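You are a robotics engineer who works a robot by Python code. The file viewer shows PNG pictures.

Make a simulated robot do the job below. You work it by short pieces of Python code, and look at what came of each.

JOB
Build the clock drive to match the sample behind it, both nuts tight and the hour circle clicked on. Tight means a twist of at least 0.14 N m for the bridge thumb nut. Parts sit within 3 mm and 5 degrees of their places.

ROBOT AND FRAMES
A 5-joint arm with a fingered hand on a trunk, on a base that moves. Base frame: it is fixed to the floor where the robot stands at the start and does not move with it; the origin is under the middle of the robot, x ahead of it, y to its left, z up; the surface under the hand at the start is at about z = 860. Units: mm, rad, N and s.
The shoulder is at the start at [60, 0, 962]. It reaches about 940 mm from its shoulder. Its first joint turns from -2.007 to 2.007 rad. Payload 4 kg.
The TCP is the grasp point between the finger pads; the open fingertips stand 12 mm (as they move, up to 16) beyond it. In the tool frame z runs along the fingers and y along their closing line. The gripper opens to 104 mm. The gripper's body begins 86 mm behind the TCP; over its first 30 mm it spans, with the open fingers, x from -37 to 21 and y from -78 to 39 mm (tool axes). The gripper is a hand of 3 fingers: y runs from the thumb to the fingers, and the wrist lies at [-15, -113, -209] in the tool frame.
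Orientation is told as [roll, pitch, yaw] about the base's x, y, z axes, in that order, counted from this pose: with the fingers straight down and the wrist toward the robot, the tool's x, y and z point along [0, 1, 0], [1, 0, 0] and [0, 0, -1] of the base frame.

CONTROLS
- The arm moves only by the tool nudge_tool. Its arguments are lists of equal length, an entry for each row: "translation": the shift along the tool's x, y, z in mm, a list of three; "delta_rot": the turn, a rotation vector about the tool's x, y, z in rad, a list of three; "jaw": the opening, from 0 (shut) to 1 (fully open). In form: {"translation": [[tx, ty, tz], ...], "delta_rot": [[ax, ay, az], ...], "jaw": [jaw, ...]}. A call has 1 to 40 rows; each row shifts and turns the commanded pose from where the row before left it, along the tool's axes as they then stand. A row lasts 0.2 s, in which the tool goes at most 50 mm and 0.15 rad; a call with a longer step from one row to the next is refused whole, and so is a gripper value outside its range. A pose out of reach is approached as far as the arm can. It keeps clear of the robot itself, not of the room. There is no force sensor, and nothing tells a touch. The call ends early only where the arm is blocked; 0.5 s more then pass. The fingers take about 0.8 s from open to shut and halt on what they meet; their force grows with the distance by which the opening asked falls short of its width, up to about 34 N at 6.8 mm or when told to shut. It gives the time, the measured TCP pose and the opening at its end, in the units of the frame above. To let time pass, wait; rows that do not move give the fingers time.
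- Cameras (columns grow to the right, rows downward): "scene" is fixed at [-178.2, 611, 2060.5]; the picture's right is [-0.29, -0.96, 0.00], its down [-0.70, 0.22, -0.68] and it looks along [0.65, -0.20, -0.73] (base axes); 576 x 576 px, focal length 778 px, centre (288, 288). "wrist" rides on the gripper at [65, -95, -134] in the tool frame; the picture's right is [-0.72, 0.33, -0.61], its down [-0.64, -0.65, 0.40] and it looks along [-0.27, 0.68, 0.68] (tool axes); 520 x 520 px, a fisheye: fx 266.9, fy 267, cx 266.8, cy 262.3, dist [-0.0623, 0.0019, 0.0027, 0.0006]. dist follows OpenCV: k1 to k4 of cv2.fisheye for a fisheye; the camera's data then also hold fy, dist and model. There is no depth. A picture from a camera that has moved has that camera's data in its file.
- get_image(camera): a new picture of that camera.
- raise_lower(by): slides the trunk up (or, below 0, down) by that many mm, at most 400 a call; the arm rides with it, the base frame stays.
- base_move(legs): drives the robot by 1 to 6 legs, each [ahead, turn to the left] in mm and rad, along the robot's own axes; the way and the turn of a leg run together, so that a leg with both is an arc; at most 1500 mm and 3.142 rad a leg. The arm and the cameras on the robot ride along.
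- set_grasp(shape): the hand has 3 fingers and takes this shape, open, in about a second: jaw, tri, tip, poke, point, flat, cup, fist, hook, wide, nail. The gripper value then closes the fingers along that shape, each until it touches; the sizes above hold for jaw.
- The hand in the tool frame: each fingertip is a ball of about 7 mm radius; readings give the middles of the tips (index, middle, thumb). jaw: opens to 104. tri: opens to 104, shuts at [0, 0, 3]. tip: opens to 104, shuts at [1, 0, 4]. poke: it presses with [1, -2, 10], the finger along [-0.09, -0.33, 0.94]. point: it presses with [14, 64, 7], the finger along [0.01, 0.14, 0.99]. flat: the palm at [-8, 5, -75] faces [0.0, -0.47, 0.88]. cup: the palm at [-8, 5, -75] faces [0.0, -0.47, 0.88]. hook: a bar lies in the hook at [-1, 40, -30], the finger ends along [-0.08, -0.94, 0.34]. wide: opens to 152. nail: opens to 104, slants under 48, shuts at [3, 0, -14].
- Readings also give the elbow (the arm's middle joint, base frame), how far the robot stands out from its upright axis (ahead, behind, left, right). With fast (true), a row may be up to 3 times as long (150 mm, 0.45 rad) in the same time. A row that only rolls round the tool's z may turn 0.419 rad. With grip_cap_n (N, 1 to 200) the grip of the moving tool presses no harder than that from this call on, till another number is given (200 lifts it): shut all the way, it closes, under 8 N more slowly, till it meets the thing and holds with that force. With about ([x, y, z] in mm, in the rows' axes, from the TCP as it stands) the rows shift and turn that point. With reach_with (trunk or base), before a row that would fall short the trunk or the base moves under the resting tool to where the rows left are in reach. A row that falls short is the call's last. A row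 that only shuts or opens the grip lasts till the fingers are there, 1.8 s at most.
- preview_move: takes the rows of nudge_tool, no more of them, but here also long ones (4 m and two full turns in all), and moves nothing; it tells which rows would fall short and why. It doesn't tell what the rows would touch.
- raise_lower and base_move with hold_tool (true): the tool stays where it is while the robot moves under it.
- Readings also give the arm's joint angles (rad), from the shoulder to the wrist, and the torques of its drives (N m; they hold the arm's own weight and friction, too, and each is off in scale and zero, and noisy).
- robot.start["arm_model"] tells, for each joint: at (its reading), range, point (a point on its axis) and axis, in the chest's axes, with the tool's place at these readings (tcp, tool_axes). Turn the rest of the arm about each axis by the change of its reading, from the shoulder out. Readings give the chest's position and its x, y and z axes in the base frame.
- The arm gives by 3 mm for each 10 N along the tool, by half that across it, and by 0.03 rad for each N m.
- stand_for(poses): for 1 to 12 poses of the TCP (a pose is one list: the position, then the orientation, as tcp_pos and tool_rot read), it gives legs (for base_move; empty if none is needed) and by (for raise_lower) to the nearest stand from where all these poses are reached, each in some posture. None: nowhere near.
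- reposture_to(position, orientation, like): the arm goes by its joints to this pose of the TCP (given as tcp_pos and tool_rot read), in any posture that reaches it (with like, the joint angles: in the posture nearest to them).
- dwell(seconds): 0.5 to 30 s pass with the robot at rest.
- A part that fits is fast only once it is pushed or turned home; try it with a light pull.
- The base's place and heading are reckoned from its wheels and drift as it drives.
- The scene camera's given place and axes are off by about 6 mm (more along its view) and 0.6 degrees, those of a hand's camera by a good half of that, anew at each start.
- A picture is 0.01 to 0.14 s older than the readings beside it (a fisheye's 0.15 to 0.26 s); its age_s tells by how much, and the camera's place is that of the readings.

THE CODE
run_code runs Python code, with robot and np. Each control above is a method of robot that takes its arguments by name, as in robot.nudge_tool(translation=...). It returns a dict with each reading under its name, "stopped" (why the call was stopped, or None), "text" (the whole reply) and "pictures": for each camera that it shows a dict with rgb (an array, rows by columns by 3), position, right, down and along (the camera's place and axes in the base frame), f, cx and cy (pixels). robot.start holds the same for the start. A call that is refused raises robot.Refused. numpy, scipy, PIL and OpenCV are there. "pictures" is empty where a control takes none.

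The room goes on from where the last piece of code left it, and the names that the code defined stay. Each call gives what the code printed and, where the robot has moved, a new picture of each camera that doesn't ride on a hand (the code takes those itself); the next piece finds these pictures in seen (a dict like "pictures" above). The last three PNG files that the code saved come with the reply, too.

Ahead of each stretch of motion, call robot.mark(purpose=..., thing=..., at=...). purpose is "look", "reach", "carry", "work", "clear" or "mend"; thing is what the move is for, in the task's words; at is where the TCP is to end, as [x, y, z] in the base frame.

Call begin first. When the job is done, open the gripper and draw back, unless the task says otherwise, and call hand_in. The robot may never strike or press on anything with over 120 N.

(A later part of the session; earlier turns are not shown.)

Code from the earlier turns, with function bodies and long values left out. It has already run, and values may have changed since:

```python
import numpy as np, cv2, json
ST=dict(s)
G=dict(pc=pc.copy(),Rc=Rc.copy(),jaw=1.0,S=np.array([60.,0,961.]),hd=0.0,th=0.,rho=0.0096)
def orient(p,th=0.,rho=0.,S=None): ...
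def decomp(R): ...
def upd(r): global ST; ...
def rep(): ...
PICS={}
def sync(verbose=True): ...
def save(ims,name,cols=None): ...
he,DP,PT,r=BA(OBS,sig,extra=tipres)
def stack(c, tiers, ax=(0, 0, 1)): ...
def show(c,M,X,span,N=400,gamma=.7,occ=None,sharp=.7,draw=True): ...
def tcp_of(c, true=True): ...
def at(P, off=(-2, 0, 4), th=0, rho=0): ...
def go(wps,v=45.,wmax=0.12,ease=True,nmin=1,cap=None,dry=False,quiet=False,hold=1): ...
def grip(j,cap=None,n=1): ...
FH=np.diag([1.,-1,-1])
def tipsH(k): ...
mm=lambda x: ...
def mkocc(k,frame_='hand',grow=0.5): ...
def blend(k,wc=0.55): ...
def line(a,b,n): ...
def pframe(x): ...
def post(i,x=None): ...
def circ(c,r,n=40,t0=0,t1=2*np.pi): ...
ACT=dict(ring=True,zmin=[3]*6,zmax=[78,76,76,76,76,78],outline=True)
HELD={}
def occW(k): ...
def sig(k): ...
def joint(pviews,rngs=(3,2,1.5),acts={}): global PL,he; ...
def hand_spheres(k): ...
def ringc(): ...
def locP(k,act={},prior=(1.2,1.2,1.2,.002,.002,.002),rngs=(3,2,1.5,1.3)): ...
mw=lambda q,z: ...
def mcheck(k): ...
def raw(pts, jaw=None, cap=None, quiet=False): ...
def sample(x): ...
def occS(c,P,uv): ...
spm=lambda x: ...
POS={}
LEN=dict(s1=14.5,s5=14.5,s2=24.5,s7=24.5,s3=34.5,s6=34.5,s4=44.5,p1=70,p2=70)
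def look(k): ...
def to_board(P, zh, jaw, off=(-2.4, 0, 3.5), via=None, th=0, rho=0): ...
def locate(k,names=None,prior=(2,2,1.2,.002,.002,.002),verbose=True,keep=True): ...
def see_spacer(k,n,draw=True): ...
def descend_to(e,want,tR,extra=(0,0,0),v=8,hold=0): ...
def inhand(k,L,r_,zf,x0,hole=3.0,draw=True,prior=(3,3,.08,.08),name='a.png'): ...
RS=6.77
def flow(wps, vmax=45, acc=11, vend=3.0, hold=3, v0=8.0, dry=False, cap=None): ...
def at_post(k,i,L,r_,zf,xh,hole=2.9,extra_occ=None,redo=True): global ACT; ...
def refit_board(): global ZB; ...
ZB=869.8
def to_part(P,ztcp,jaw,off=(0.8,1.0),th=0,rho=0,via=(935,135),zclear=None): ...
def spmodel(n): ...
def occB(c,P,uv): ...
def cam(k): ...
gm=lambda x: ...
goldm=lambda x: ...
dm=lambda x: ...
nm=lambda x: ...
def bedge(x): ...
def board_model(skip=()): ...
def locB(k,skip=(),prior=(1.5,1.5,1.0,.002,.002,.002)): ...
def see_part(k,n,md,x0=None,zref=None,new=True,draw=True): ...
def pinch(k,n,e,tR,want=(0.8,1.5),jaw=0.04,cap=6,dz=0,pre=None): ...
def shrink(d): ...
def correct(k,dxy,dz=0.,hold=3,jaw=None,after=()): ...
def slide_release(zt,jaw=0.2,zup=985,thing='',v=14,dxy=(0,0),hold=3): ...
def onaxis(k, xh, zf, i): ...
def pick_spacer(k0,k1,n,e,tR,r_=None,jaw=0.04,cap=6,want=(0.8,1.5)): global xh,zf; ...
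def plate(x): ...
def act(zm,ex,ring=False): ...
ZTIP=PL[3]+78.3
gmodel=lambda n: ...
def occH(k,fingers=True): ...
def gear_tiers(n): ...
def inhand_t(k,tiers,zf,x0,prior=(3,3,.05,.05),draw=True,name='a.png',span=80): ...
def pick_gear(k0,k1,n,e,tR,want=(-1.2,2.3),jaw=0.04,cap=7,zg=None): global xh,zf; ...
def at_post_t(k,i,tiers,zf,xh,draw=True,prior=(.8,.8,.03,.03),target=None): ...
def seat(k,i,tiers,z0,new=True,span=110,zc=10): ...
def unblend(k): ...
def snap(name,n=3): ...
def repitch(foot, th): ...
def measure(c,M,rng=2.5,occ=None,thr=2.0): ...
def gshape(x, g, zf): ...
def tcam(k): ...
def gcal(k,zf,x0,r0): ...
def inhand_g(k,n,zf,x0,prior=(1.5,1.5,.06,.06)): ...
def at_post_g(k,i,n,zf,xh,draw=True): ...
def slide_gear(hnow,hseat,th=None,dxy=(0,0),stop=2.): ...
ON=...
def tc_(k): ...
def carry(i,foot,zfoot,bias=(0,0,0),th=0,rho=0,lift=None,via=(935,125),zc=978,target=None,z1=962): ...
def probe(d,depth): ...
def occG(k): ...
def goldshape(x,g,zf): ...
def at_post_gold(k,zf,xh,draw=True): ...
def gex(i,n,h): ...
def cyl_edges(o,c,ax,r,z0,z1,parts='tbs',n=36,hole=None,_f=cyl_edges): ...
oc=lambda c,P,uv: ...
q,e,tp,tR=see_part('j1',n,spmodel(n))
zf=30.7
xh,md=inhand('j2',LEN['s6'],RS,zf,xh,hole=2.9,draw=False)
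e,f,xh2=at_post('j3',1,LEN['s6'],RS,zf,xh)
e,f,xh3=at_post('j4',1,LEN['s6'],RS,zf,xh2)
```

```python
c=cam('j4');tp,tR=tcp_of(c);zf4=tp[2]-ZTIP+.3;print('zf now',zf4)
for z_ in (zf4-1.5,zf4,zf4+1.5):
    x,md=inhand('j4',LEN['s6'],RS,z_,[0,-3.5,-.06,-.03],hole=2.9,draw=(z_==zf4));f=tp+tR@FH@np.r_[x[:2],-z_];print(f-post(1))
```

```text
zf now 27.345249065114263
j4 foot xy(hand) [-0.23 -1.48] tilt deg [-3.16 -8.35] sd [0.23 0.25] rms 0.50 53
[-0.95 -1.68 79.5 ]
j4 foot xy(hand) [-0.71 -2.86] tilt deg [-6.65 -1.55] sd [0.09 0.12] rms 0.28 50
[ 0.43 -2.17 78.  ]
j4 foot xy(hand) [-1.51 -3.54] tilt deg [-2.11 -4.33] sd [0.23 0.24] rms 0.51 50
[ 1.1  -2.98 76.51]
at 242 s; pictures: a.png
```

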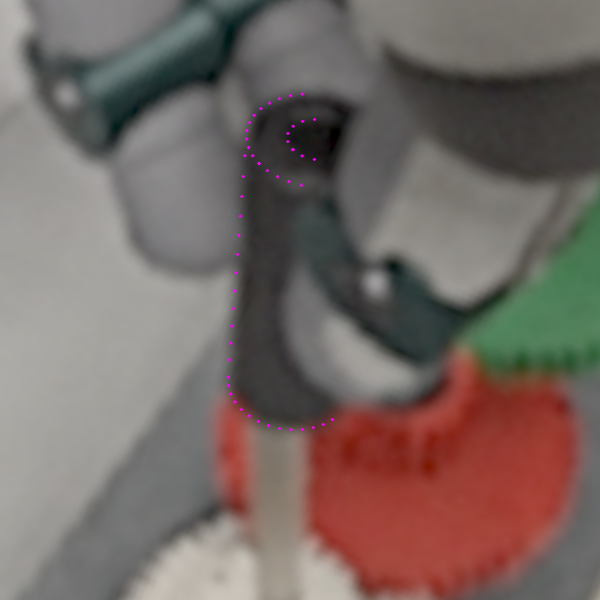

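```python
robot.mark(purpose='mend',thing='34.5 mm spacer, caught on the shaft tip',at=(G['pc']+[0,2,5]).tolist())
p0=G['pc'].copy();raw([p0+[0,0,3],p0+[-.1,.5,4.5],p0+[-.1,1.2,4.5],p0+[-.1,1.5,4.5]]+[p0+[-.1,1.5,4.5]]*3)
zf=27.4;xh2=np.array([-.7,-2.9,-.116,-.027])
look('j5');print(ST['fingertips']);xh2,md=inhand('j5',LEN['s6'],RS,zf,xh2,hole=2.9,draw=False)
def at_post(k,i,L,r_,zf,xh,hole=2.9,new=True,prior=(1.2,1.2,.05,.05)):
    if new: look(k);print(ST['fingertips'])
    xh,md=inhand(k,L,r_,zf,xh,hole=hole,draw=False,prior=prior)
    HELD[k]=stack([xh[0],xh[1],-zf],[(r_,0,L)],ax=(xh[2],xh[3],1))
    M=locP(k);c=cam(k);tp,tR=tcp_of(c);f=tp+tR@FH@np.r_[xh[:2],-zf];e=f-post(i)
    print('foot - post',e[:2],'foot z',f[2])
    H=stack(f,[(r_,0,L,'tbs',hole)],ax=tR@FH@[xh[2],xh[3],1])
    save([show(c,M+H,f+[0,0,-15],190,600,occ=occW(k)),show(c,M+H,f+[0,0,L/2-8],max(55,L+25),600,gamma=.55)],'a.png')
    return e,f,xh
e,f,xh2=at_post('j5',1,LEN['s6'],RS,zf,xh2,new=False);print(f[2]-ZTIP)
```

```text
t 243.5 tcp [1026.4, 55.9, 980.4] err [ 0.7 -2.1  0.6] rot err [ 1.  1. -3.] w 7.6 chest z 1135.9 tq [0.73, -24.74, -0.25, -6.81, -0.09, -0.84, -0.06]
[[5.7, 9.2, 3.3], [-10.5, 10.5, 3.1], [1.0, -11.4, 3.3]]
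j5 foot xy(hand) [-1.43 -2.13] tilt deg [-3.09 -1.49] sd [0.1  0.13] rms 0.27 50
j5 foot xy(hand) [-1.45 -2.1 ] tilt deg [-3.01 -1.53] sd [0.09 0.12] rms 0.25 50
j5 dp [0.03 0.7  1.04] [-0.13  0.16 -2.11] sd [0.31 0.25 0.39] rms 0.33 172 true-cmd [ 0.07 -0.33  1.22]
foot - post [-1.21 -0.12] foot z 953.6345351145097
1.5209488638936364
at 244 s; pictures: scene, a.png
```

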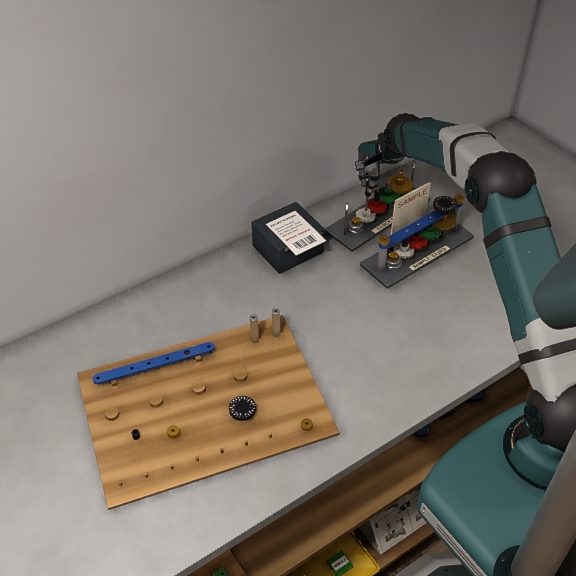

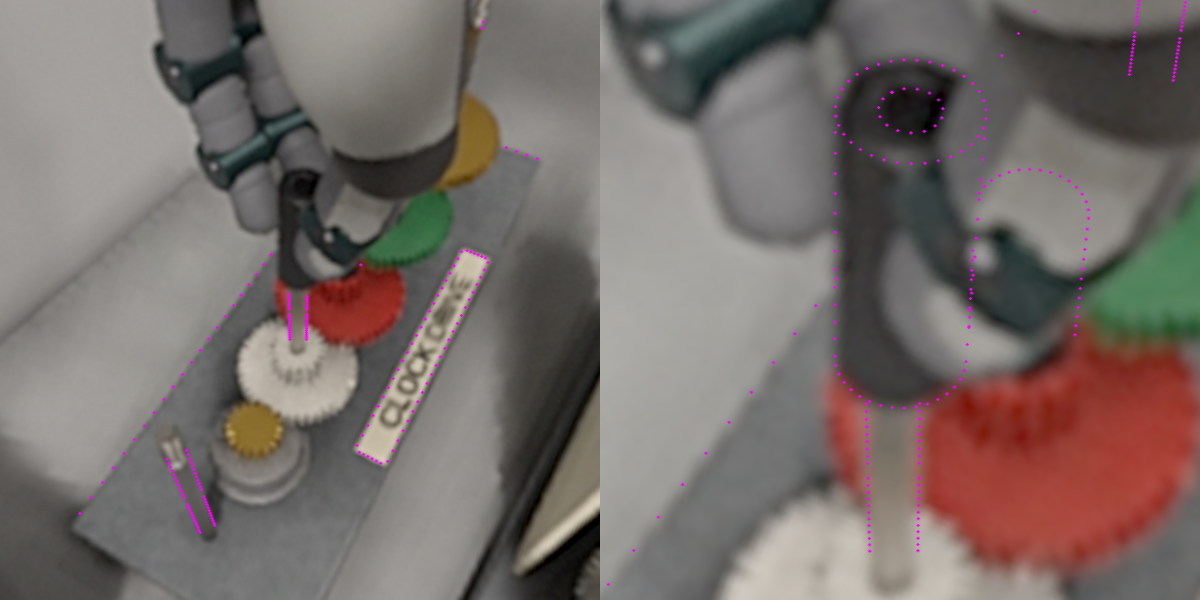

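```python
p0=G['pc'].copy();raw([p0+[.45,.15,0],p0+[.65,.2,0]]+[p0+[.65,.2,0]]*3)
e,f,xh2=at_post('j6',1,LEN['s6'],RS,zf,xh2);print(f[2]-ZTIP)
```

```text
t 244.6 tcp [1026.4, 55.9, 980.3] err [ 0.  -2.3  0.5] rot err [ 1.  1. -4.] w 7.7 chest z 1135.9 tq [0.77, -25.01, -0.22, -6.66, -0.08, -0.86, -0.06]
[[5.7, 9.2, 3.3], [-10.5, 10.5, 3.1], [1.0, -11.4, 3.3]]
j6 foot xy(hand) [-1.4  -2.06] tilt deg [-3.22 -1.66] sd [0.11 0.14] rms 0.28 50
j6 dp [-0.31  0.38  1.  ] [ 0.25  0.07 -2.19] sd [0.37 0.29 0.41] rms 0.37 174 true-cmd [-0.57 -0.7   1.12]
foot - post [-1.24 -0.22] foot z 953.5280874052987
1.4145011546826254
at 245 s; pictures: scene, a.png
```

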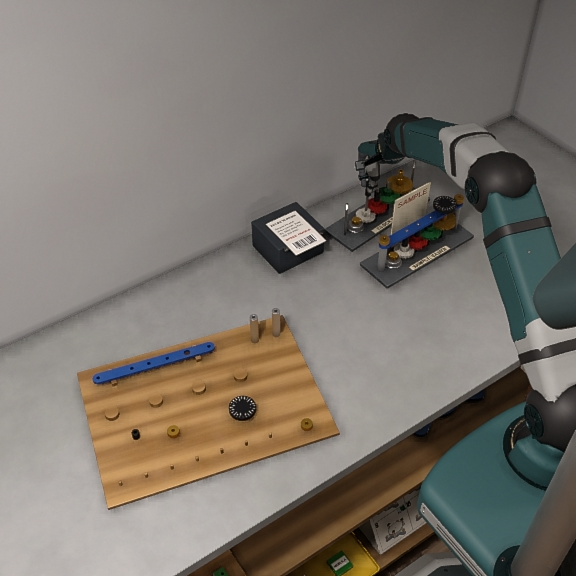

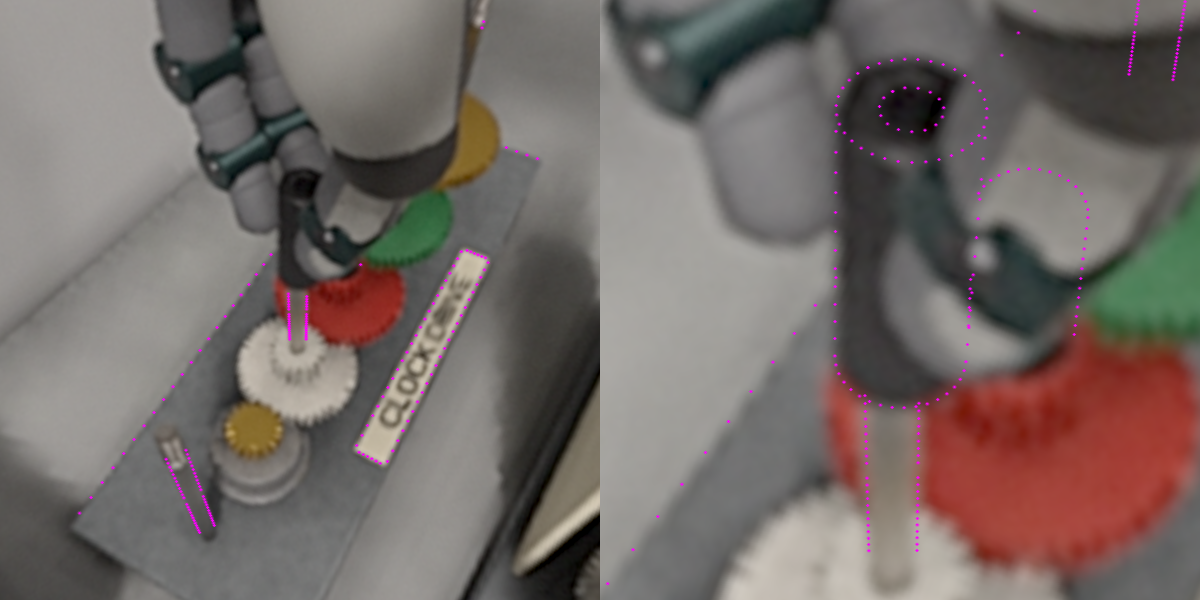

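```python
p0=G['pc'].copy();raw([p0+[.3,.4,1.2],p0+[.3,.4,.4],p0+[.3,.4,-.4]]+[p0+[.3,.4,-.4]]*3)
e,f,xh2=at_post('j7',1,LEN['s6'],RS,zf,xh2);print(f[2]-ZTIP)
```

```text
t 245.9 tcp [1026.5, 55.9, 980.1] err [-0.2 -2.7  0.7] rot err [ 1.  1. -4.] w 7.5 chest z 1135.9 tq [0.77, -24.89, -0.48, -6.86, -0.09, -0.82, -0.04]
[[5.7, 9.2, 3.3], [-10.5, 10.5, 3.1], [0.0, -12.2, 3.0]]
j7 foot xy(hand) [-2.27 -2.01] tilt deg [ 0.25 -0.9 ] sd [0.08 0.1 ] rms 0.24 55
j7 dp [-0.4   0.3   1.09] [-0.02  0.12 -2.64] sd [0.39 0.28 0.44] rms 0.38 172 true-cmd [-0.79 -1.04  1.31]
foot - post [-1.21 -1.04] foot z 953.3184030300787
1.2048167794625897
at 246 s; pictures: scene, a.png
```

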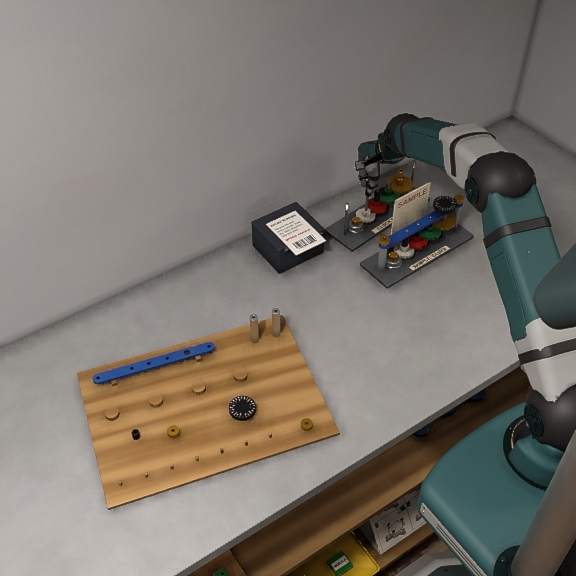

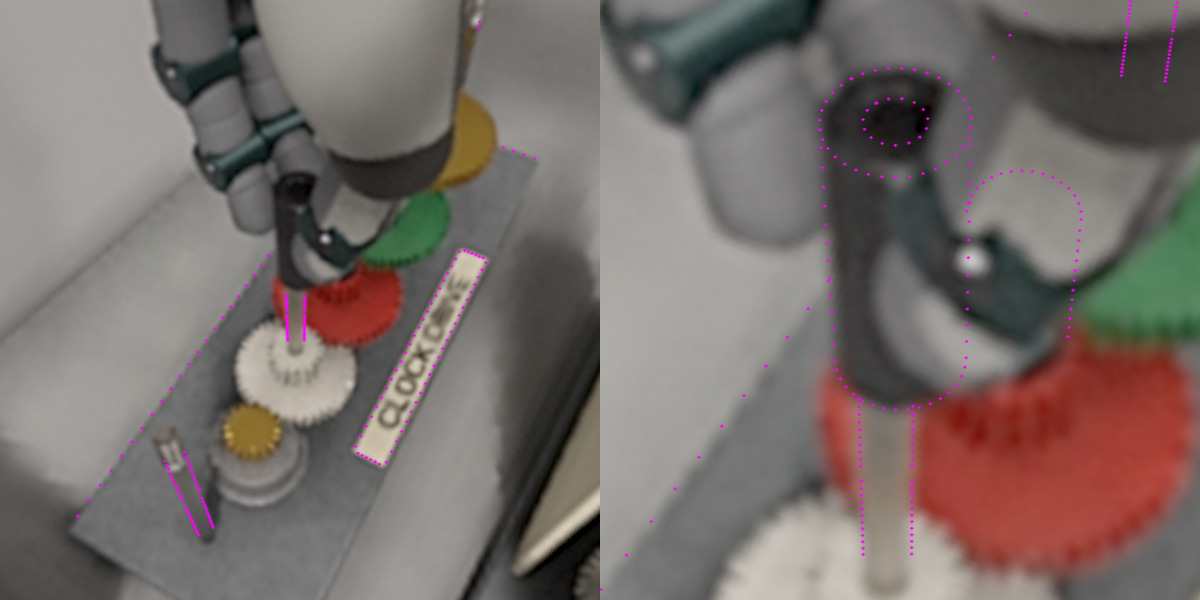

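```python
p0=G['pc'].copy();raw([p0+[.5,.4,0],p0+[.8,.65,0]]+[p0+[.8,.65,0]]*3)
e,f,xh2=at_post('j8',1,LEN['s6'],RS,zf,xh2);print(f[2]-ZTIP)
```

```text
t 247.0 tcp [1028.0, 59.3, 981.4] err [0.5 0.  2. ] rot err [ 3.  1. -4.] w 7.5 chest z 1135.9 tq [0.59, -25.11, -0.28, -6.77, -0.09, -0.9, -0.05]
[[5.7, 9.2, 3.3], [-10.5, 10.5, 3.1], [0.0, -12.2, 3.0]]
j8 foot xy(hand) [-2.34 -1.95] tilt deg [ 0.47 -1.04] sd [0.08 0.11] rms 0.23 52
j8 dp [-0.17  0.52  0.53] [-0.27  0.13 -2.85] sd [0.33 0.26 0.36] rms 0.34 182 true-cmd [0.06 0.04 1.74]
foot - post [0.37 0.63] foot z 953.7442872779432
1.6307010273270635
at 247 s; pictures: scene, a.png
```

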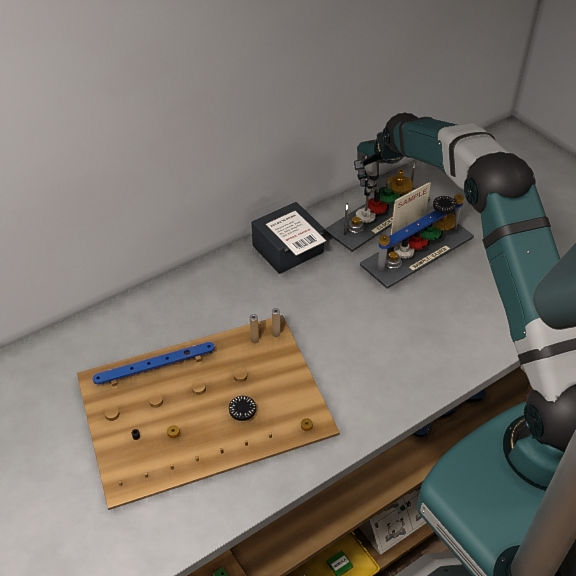

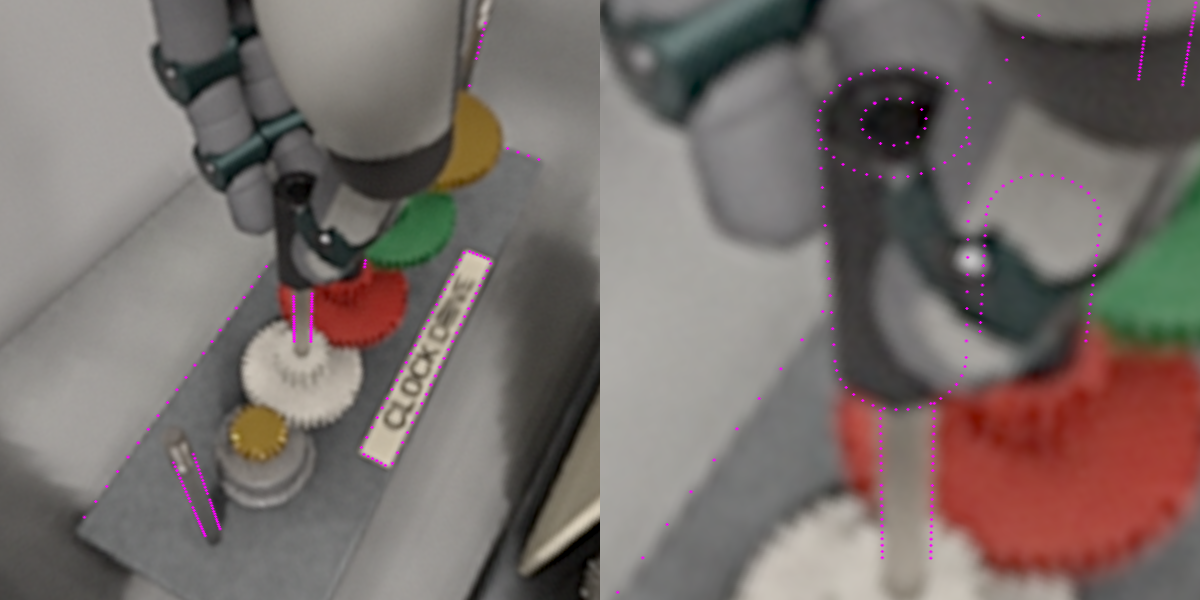

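```python
import inspect
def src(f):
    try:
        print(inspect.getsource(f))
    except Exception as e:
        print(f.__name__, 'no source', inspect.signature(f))
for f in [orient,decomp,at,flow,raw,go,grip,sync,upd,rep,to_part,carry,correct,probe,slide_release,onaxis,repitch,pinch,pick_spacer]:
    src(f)
print(G)
```

```text
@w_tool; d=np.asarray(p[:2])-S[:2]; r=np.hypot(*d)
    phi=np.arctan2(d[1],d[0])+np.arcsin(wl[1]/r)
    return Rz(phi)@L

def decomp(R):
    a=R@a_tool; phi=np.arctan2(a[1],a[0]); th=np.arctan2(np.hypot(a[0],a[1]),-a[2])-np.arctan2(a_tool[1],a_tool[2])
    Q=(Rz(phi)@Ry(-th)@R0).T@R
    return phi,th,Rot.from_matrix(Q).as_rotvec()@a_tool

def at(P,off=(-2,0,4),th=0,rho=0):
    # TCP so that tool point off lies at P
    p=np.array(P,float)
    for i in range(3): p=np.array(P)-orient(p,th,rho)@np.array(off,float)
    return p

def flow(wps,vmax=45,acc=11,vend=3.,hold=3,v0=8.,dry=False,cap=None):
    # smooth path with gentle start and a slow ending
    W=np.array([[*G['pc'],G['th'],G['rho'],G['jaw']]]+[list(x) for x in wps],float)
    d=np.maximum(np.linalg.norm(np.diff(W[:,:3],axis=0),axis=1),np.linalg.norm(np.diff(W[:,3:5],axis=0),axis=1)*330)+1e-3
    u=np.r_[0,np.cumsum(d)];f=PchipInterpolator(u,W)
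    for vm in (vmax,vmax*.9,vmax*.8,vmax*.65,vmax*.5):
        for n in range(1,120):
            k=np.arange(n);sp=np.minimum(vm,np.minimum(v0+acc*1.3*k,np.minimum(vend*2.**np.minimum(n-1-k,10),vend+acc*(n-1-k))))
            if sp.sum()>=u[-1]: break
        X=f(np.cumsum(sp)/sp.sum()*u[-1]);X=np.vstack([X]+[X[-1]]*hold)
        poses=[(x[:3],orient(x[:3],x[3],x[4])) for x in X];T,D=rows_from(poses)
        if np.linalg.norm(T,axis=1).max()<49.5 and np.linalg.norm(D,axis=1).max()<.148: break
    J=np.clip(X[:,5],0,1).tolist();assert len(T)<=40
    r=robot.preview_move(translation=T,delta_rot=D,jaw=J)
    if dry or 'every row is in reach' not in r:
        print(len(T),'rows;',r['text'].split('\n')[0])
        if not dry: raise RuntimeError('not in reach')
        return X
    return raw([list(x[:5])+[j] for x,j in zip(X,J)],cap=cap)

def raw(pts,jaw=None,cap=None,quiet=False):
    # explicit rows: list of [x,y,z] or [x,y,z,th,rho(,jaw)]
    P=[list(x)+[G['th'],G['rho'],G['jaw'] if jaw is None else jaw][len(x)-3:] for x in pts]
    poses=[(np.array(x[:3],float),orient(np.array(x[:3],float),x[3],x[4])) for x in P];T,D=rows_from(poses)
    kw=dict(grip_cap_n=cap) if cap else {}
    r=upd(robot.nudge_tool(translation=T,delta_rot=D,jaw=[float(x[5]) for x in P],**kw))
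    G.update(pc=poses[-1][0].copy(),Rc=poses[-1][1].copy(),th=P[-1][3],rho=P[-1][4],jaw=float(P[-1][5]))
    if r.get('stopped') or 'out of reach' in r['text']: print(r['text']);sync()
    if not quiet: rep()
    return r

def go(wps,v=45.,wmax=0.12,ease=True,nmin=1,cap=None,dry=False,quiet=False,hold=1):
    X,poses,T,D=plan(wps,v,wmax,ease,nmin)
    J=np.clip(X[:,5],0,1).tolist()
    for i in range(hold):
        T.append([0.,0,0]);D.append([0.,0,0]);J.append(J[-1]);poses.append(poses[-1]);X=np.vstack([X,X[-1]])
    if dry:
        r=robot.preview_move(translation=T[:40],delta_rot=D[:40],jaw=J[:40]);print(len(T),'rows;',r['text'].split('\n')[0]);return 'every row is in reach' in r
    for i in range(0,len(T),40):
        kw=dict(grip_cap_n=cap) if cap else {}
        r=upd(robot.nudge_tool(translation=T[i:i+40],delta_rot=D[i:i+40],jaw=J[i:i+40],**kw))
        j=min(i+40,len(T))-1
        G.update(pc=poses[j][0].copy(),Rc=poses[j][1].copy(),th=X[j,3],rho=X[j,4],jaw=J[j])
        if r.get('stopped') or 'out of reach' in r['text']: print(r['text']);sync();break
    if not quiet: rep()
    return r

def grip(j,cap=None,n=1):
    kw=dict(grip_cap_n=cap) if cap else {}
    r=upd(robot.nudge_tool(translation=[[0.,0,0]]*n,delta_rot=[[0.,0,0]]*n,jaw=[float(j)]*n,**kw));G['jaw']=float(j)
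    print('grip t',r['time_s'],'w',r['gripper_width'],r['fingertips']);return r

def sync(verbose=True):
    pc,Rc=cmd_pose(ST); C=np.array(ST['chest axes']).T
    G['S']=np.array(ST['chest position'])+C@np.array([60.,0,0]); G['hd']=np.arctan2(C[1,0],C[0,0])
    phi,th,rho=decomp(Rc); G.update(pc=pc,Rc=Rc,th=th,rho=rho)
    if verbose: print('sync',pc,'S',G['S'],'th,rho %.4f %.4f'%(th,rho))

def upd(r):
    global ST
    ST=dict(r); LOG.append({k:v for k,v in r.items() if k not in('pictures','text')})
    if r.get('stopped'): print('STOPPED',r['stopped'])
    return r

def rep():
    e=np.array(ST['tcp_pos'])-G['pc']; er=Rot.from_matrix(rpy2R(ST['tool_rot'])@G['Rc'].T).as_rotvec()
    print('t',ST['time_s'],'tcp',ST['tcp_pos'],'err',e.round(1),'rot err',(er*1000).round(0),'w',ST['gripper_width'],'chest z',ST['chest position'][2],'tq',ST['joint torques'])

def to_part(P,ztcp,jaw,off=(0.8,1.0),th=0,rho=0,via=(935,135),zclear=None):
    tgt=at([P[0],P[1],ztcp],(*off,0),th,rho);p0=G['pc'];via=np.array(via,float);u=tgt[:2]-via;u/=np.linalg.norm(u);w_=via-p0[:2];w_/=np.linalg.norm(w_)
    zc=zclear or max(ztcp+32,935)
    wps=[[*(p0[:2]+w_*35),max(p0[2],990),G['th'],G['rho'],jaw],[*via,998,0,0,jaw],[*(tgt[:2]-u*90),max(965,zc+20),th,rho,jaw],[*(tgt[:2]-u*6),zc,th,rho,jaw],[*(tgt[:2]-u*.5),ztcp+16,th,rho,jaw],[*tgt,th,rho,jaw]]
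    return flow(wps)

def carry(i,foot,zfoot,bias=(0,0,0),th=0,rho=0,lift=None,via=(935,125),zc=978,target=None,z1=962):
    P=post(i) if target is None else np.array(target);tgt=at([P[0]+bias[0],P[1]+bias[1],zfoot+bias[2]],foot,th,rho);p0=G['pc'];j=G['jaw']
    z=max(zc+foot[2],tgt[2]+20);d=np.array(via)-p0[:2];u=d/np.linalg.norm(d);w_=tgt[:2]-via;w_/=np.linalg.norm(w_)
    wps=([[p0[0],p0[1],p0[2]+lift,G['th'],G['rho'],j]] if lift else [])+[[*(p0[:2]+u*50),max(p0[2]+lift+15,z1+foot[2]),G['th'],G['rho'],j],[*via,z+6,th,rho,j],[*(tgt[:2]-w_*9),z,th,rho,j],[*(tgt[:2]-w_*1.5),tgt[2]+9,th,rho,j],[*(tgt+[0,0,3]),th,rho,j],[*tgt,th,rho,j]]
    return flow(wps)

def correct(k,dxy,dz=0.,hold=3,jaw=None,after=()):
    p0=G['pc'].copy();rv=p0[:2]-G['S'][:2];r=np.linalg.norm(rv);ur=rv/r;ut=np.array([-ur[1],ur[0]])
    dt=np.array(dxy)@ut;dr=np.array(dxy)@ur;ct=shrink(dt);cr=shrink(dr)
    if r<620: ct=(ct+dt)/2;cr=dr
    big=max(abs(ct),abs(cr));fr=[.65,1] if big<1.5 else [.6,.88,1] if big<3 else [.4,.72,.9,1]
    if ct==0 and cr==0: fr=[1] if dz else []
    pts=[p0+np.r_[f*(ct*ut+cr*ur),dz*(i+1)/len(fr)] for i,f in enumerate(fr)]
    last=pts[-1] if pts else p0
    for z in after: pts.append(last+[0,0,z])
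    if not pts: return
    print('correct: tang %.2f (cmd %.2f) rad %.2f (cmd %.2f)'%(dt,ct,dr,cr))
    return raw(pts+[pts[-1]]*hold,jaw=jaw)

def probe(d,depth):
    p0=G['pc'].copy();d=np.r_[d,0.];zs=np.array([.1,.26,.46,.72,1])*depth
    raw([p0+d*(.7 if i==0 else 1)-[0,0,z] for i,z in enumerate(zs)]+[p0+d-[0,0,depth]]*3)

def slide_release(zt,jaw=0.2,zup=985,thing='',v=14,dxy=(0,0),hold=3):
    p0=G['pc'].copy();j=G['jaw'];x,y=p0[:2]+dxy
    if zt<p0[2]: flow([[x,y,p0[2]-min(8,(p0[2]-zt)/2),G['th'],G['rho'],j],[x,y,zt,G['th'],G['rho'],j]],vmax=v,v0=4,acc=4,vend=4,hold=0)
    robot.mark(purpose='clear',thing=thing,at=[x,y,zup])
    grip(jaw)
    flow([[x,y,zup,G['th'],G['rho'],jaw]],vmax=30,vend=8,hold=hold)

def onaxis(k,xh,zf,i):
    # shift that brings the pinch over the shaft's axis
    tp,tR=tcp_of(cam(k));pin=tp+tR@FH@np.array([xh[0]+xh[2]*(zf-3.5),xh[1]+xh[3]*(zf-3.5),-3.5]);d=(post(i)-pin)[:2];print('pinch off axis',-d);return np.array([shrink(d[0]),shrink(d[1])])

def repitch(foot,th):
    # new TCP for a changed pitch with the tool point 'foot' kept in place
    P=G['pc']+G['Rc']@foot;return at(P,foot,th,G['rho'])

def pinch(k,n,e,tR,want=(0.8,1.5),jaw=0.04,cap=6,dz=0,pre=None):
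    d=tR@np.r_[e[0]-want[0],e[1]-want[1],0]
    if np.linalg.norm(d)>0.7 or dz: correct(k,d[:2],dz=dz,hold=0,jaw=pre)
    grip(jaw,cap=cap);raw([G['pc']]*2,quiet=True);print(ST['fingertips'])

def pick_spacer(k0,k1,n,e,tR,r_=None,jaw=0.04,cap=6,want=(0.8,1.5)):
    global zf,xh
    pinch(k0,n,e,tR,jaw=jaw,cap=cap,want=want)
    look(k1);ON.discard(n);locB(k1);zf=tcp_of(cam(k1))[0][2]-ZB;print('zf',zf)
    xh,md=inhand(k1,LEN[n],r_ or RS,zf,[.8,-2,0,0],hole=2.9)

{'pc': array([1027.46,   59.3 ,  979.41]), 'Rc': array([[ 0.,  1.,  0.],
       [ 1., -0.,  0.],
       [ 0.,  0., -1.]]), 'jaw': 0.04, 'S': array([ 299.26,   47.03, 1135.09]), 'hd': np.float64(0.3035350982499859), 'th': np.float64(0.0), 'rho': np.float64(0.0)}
at 247 s; pictures: none, as the robot has not moved
```

```python
robot.mark(purpose='carry',thing='long spacer for the white gear shaft',at=[1027.4,59.1,940])
probe([-0.1,-0.3],7)
e,f,xh2=at_post('j9',1,LEN['s6'],RS,zf,xh2)
```

```text
t 248.7 tcp [1027.1, 57.8, 975.3] err [-0.3 -1.2  2.9] rot err [ 1.  1. -5.] w 7.5 chest z 1135.9 tq [0.98, -25.2, -0.25, -6.75, -0.11, -0.89, -0.03]
[[5.7, 9.2, 3.3], [-10.5, 10.5, 3.1], [0.0, -12.2, 3.0]]
j9 foot xy(hand) [-1.83 -1.82] tilt deg [-0.68 -1.27] sd [0.13 0.14] rms 0.31 55
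j9 dp [0.22 0.02 1.25] [-0.32  0.02 -1.7 ] sd [0.31 0.24 0.35] rms 0.34 169 true-cmd [-0.24 -0.93  2.71]
foot - post [-0.15 -0.14] foot z 947.716934561039
at 249 s; pictures: scene, a.png
```

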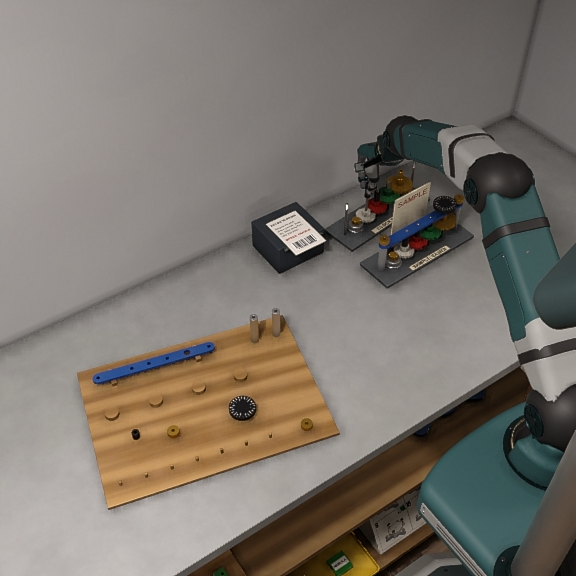

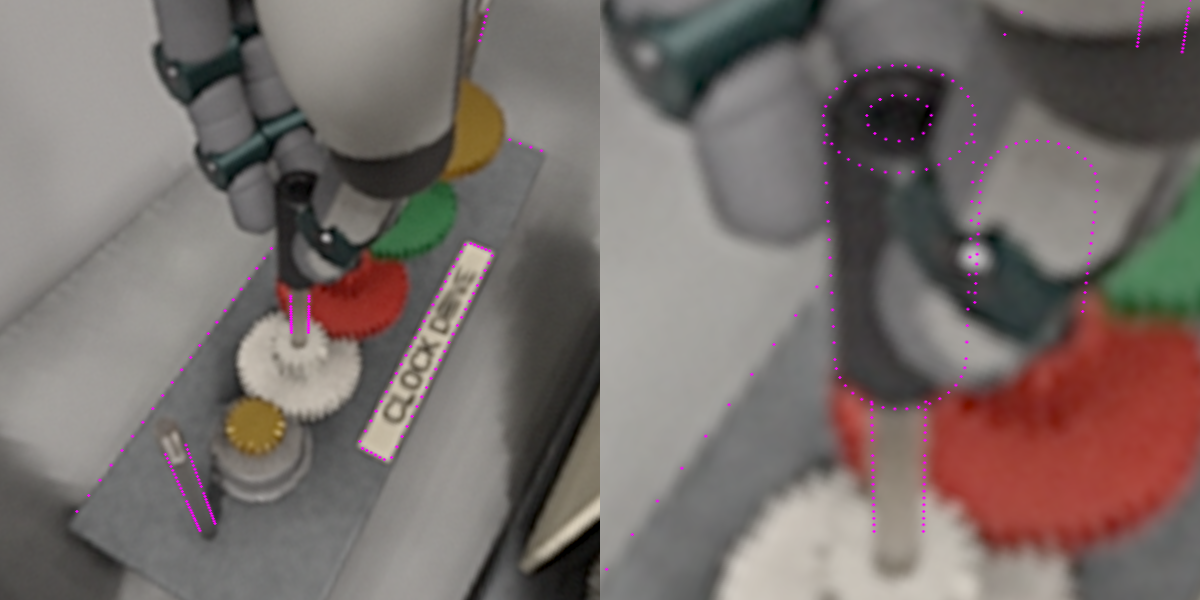

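```python
d=onaxis('j9',xh2,zf,1);print(d)
slide_release(940,thing='long spacer on the white gear shaft',dxy=d)
ACT['zmax'][1]=0; ACT['extra'].append((1,[(6.7,33.4,68,'Ts')]))
look('j10');M=locP('j10');c=cam('j10')
save([show(c,M,post(1)+[0,0,45],190,600,occ=occW('j10')),show(c,M,post(1)+[0,0,50],80,600,occ=occW('j10'))],'a.png')
```

```text
pinch off axis [ 0.4  -0.44]
[-0.18  0.2 ]
t 250.2 tcp [1028.1, 58.1, 943.1] err [ 0.9 -1.1  3.1] rot err [ 1.  1. -5.] w 9.5 chest z 1135.9 tq [2.3, -25.24, -0.18, -6.39, -0.11, -0.94, -0.09]
grip t 251.3 w 20.1 [[6.1, 16.6, 3.6], [-11.8, 17.0, 2.5], [-0.2, -18.7, 3.2]]
t 252.8 tcp [1025.8, 57.6, 986.6] err [-1.4 -1.6  1.6] rot err [ 1.  1. -4.] w 20.5 chest z 1135.9 tq [0.72, -24.4, -0.2, -6.88, -0.08, -0.88, -0.06]
j10 dp [-2.37 -0.28  0.42] [ -0.03 -10.24  -0.7 ] sd [0.52 0.26 0.39] rms 0.38 183 true-cmd [-1.47 -0.77  1.66]
at 253 s; pictures: scene, a.png
```

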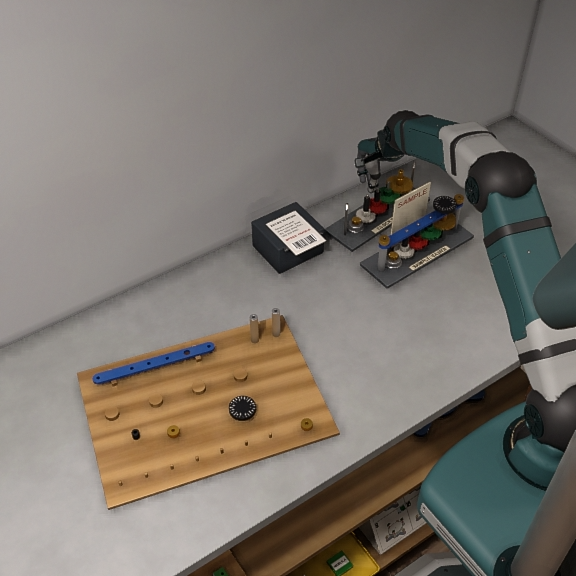

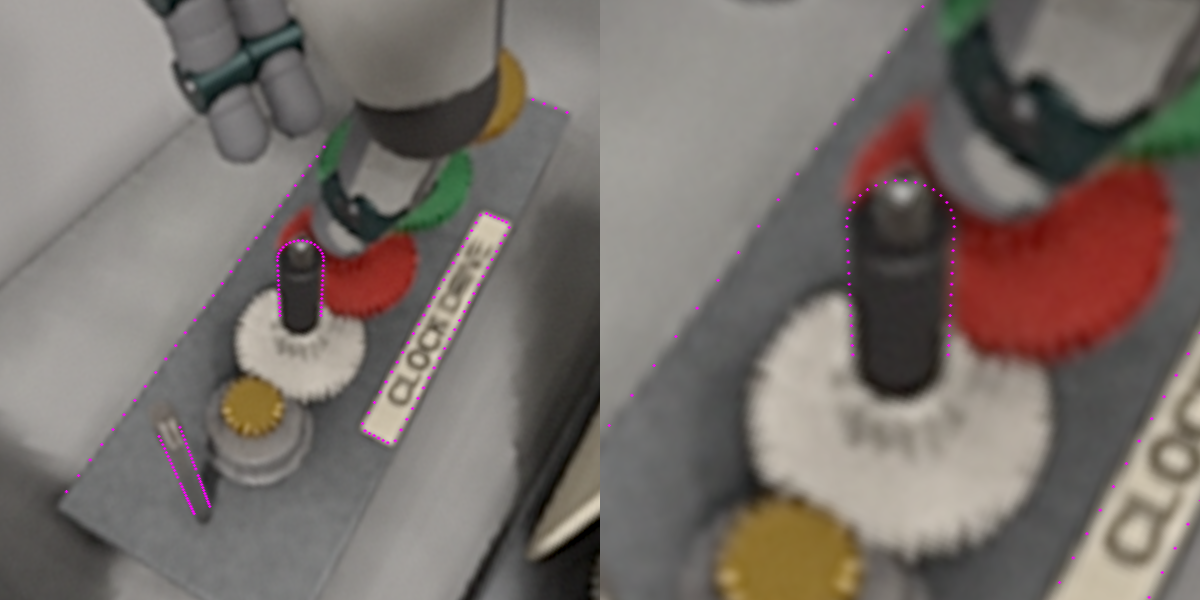

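```python
for k,p in PICS.items():
    if 'pc' in p: print(k,np.round(p['pc'],1),'dp',np.round(DP.get(k,np.zeros(6))[:3],1), p.get('tips',None) is not None and np.round(p['tips'],0).tolist())
print(PICS['j10'].keys())
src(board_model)
```

```text
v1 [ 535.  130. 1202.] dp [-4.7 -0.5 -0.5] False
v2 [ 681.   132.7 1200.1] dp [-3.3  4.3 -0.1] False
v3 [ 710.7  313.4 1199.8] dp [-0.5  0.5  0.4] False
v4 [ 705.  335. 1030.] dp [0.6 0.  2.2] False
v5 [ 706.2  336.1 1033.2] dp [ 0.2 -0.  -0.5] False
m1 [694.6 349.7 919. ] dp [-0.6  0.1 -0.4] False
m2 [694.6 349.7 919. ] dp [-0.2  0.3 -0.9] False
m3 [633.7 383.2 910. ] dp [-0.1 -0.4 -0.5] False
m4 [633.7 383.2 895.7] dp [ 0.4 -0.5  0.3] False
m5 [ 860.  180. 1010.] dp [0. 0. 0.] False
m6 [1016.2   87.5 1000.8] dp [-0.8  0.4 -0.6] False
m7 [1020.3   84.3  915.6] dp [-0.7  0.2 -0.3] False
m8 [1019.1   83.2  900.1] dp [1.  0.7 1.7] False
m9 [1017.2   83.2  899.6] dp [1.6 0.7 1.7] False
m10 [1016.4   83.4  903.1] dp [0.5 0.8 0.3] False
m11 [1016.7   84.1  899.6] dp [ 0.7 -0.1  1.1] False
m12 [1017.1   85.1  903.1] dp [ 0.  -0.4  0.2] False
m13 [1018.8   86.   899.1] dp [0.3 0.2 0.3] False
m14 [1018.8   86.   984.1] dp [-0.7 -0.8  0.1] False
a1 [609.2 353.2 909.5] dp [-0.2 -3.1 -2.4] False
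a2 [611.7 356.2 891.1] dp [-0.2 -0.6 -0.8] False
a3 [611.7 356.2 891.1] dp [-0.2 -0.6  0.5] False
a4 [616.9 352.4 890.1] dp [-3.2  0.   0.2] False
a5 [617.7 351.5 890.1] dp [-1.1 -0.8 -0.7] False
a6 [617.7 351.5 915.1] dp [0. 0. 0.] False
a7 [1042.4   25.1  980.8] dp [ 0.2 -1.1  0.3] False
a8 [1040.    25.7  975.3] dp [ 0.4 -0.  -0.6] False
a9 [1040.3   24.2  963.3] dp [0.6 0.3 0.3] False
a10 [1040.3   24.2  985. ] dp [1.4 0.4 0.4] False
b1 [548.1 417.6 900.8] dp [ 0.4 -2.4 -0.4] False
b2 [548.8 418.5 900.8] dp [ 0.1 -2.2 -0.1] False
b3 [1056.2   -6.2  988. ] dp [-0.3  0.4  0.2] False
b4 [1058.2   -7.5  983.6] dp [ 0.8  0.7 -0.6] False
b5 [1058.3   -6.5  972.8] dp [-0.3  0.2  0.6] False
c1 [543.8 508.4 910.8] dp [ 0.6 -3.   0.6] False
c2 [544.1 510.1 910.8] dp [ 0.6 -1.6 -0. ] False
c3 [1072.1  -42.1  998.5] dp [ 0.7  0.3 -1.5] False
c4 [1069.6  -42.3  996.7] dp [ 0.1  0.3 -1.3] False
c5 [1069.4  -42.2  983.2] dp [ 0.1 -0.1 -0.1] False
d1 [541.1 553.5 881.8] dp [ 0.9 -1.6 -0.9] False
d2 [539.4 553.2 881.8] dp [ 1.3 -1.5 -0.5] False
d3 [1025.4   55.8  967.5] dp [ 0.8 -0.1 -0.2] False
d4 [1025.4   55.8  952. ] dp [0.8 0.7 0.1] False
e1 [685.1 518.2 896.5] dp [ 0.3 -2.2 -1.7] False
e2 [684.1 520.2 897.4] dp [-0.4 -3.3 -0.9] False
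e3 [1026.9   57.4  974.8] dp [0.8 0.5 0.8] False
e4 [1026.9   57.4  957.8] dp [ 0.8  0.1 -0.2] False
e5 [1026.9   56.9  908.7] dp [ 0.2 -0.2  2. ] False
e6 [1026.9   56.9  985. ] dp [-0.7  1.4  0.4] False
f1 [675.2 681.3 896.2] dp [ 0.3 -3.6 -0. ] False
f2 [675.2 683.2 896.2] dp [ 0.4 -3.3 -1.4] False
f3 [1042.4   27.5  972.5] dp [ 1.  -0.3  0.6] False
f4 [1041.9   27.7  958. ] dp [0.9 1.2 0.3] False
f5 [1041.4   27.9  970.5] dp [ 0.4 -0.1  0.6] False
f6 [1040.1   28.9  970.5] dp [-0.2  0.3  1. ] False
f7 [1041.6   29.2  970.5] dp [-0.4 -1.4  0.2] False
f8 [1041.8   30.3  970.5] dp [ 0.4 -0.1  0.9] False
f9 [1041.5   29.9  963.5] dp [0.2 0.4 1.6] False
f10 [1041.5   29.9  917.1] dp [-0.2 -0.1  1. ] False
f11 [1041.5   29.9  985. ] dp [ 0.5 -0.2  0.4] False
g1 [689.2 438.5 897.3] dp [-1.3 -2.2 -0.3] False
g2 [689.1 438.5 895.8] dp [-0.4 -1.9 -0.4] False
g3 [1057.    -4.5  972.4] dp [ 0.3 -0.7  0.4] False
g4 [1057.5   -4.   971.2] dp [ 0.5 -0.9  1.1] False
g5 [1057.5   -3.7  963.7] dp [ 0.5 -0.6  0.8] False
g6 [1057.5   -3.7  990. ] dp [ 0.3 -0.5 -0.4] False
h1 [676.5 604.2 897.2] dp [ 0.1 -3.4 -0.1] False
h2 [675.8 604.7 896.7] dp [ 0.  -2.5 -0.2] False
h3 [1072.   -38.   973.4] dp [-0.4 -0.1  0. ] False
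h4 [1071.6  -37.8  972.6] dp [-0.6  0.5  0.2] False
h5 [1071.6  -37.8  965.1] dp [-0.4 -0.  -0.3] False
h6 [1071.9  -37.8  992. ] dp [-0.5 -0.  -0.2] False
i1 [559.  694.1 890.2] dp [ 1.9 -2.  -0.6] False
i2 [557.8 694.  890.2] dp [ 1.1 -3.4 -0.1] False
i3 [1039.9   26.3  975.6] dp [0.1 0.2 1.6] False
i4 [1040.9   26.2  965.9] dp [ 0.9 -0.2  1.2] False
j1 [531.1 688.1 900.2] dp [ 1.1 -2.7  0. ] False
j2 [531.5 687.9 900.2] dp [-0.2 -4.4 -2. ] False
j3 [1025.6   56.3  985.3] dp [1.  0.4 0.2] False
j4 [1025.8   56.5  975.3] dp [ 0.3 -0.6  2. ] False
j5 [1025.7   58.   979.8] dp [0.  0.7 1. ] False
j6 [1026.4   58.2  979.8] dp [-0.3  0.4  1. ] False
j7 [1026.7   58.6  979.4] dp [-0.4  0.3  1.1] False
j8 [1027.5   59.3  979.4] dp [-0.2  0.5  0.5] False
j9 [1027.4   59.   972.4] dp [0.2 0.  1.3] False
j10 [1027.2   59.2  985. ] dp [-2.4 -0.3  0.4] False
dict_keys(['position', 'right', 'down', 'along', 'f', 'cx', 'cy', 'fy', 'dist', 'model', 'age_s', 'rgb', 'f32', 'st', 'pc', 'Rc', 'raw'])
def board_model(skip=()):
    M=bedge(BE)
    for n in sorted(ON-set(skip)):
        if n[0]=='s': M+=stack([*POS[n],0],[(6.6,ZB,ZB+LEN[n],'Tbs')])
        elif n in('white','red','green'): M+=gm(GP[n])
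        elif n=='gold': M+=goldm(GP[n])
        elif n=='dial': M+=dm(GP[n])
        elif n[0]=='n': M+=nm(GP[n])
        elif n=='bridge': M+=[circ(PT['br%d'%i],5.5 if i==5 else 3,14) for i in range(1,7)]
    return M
at 253 s; pictures: none, as the robot has not moved
```

```python
robot.mark(purpose='reach',thing='short spacer for the green gear shaft',at=[*POS['s1'],882])
to_part(POS['s1'],ZB+12,0.3,off=(0.8,-0.5))
q,e,tp,tR=see_part('k1','s1',spmodel('s1'))
```

```text
t 258.3 tcp [619.8, 646.2, 883.7] err [ 0.5 -0.6  1.9] rot err [-2.  0. -4.] w 31.1 chest z 1135.9 tq [0.75, -24.53, -0.18, -5.72, -0.08, -0.83, -0.07]
k1 dp [ 1.29 -3.1  -0.64] [-0.7  -0.39  0.62] sd [0.28 0.35 0.26] rms 0.39 158 true-cmd [ 1.92 -3.5   0.3 ]
s1 now [618.2 646.6] was [618.32 646.72] [0.09 0.09] rms 0.42 93 foot in tool [ 4.25  1.46 12.29]
at 258 s; pictures: scene, a.png
```

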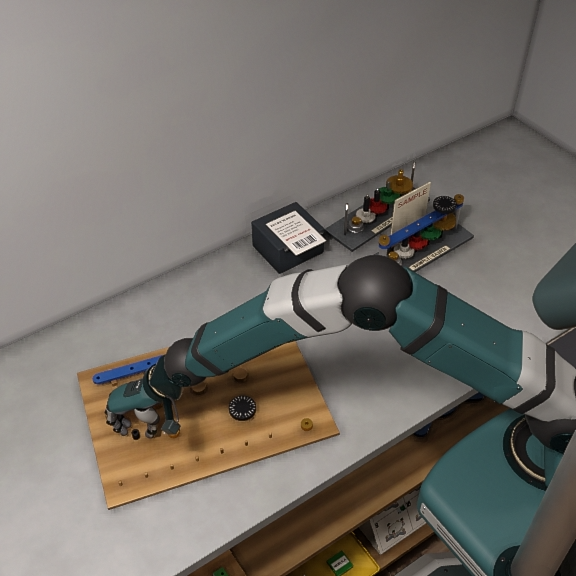

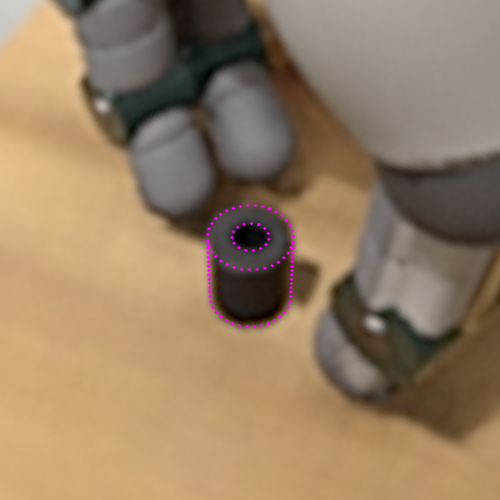

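```python
zf0=tp[2]-ZB
pinch('k1','s1',e,tR,want=(0.8,1.8),jaw=0.04,cap=6)
look('k2');ON.discard('s1');locB('k2');zf=tcp_of(cam('k2'))[0][2]-ZB;print('zf',zf,zf0)
zf=(zf+zf0)/2
xh,md=inhand('k2',LEN['s1'],RS,zf,[.8,-2,0,0],hole=2.9)
```

```text
correct: tang 3.46 (cmd 2.81) rad -0.26 (cmd 0.00)
t 259.1 tcp [616.5, 646.0, 882.9] err [-0.3 -2.1  1.1] rot err [-2.  1.  0.] w 31.1 chest z 1135.9 tq [0.56, -24.6, -0.09, -5.72, -0.1, -0.89, -0.03]
grip t 260.2 w 13.0 [[6.4, 12.5, 4.2], [-10.7, 11.0, 3.1], [0.0, -11.9, 2.6]]
[[6.4, 12.5, 4.2], [-11.0, 8.4, 2.7], [0.3, -11.0, 2.8]]
k2 dp [ 1.17 -3.75 -0.39] [-0.35 -0.28  3.11] sd [0.27 0.33 0.27] rms 0.41 94 true-cmd [ 0.99 -4.5   0.2 ]
zf 12.19948706596108 12.298421359051531
k2 foot xy(hand) [-0.35 -1.98] tilt deg [2.18 0.35] sd [0.15 0.3 ] rms 0.32 47
at 261 s; pictures: scene, a.png
```

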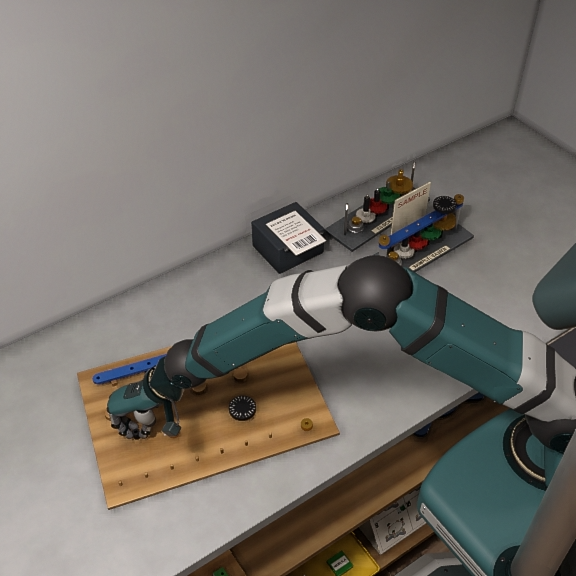

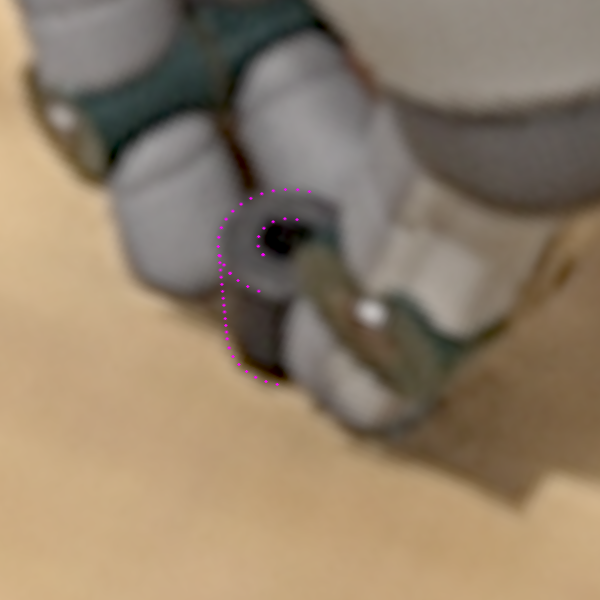

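```python
foot=FH@np.r_[xh[0]+0.4,xh[1],-zf]
robot.mark(purpose='carry',thing='short spacer for the green gear shaft',at=[*post(3)[:2],968])
carry(3,foot,ZTIP+1.5,bias=(0,0.3,0),lift=14)
e,f,xh2=at_post('k3',3,LEN['s1'],RS,zf,xh)
print(f[2]-ZTIP)
```

```text
t 267.0 tcp [1056.8, -7.7, 967.6] err [ 0.8 -1.8  1.7] rot err [ 1.  1. -1.] w 7.9 chest z 1135.9 tq [0.68, -26.0, -0.36, -6.96, -0.08, -0.83, -0.05]
[[6.8, 10.2, 4.0], [-10.5, 6.8, 2.8], [0.3, -11.0, 2.8]]
k3 foot xy(hand) [-0.63 -1.59] tilt deg [ 2.31 -0.72] sd [0.12 0.25] rms 0.28 46
k3 dp [-0.35 -1.12  0.3 ] [-0.27 -3.16  0.21] sd [0.27 0.17 0.23] rms 0.31 253 true-cmd [ 0.12 -1.18  1.31]
foot - post [-0.3  -1.52] foot z 954.925120506942
2.811534256325899
at 267 s; pictures: scene, a.png
```

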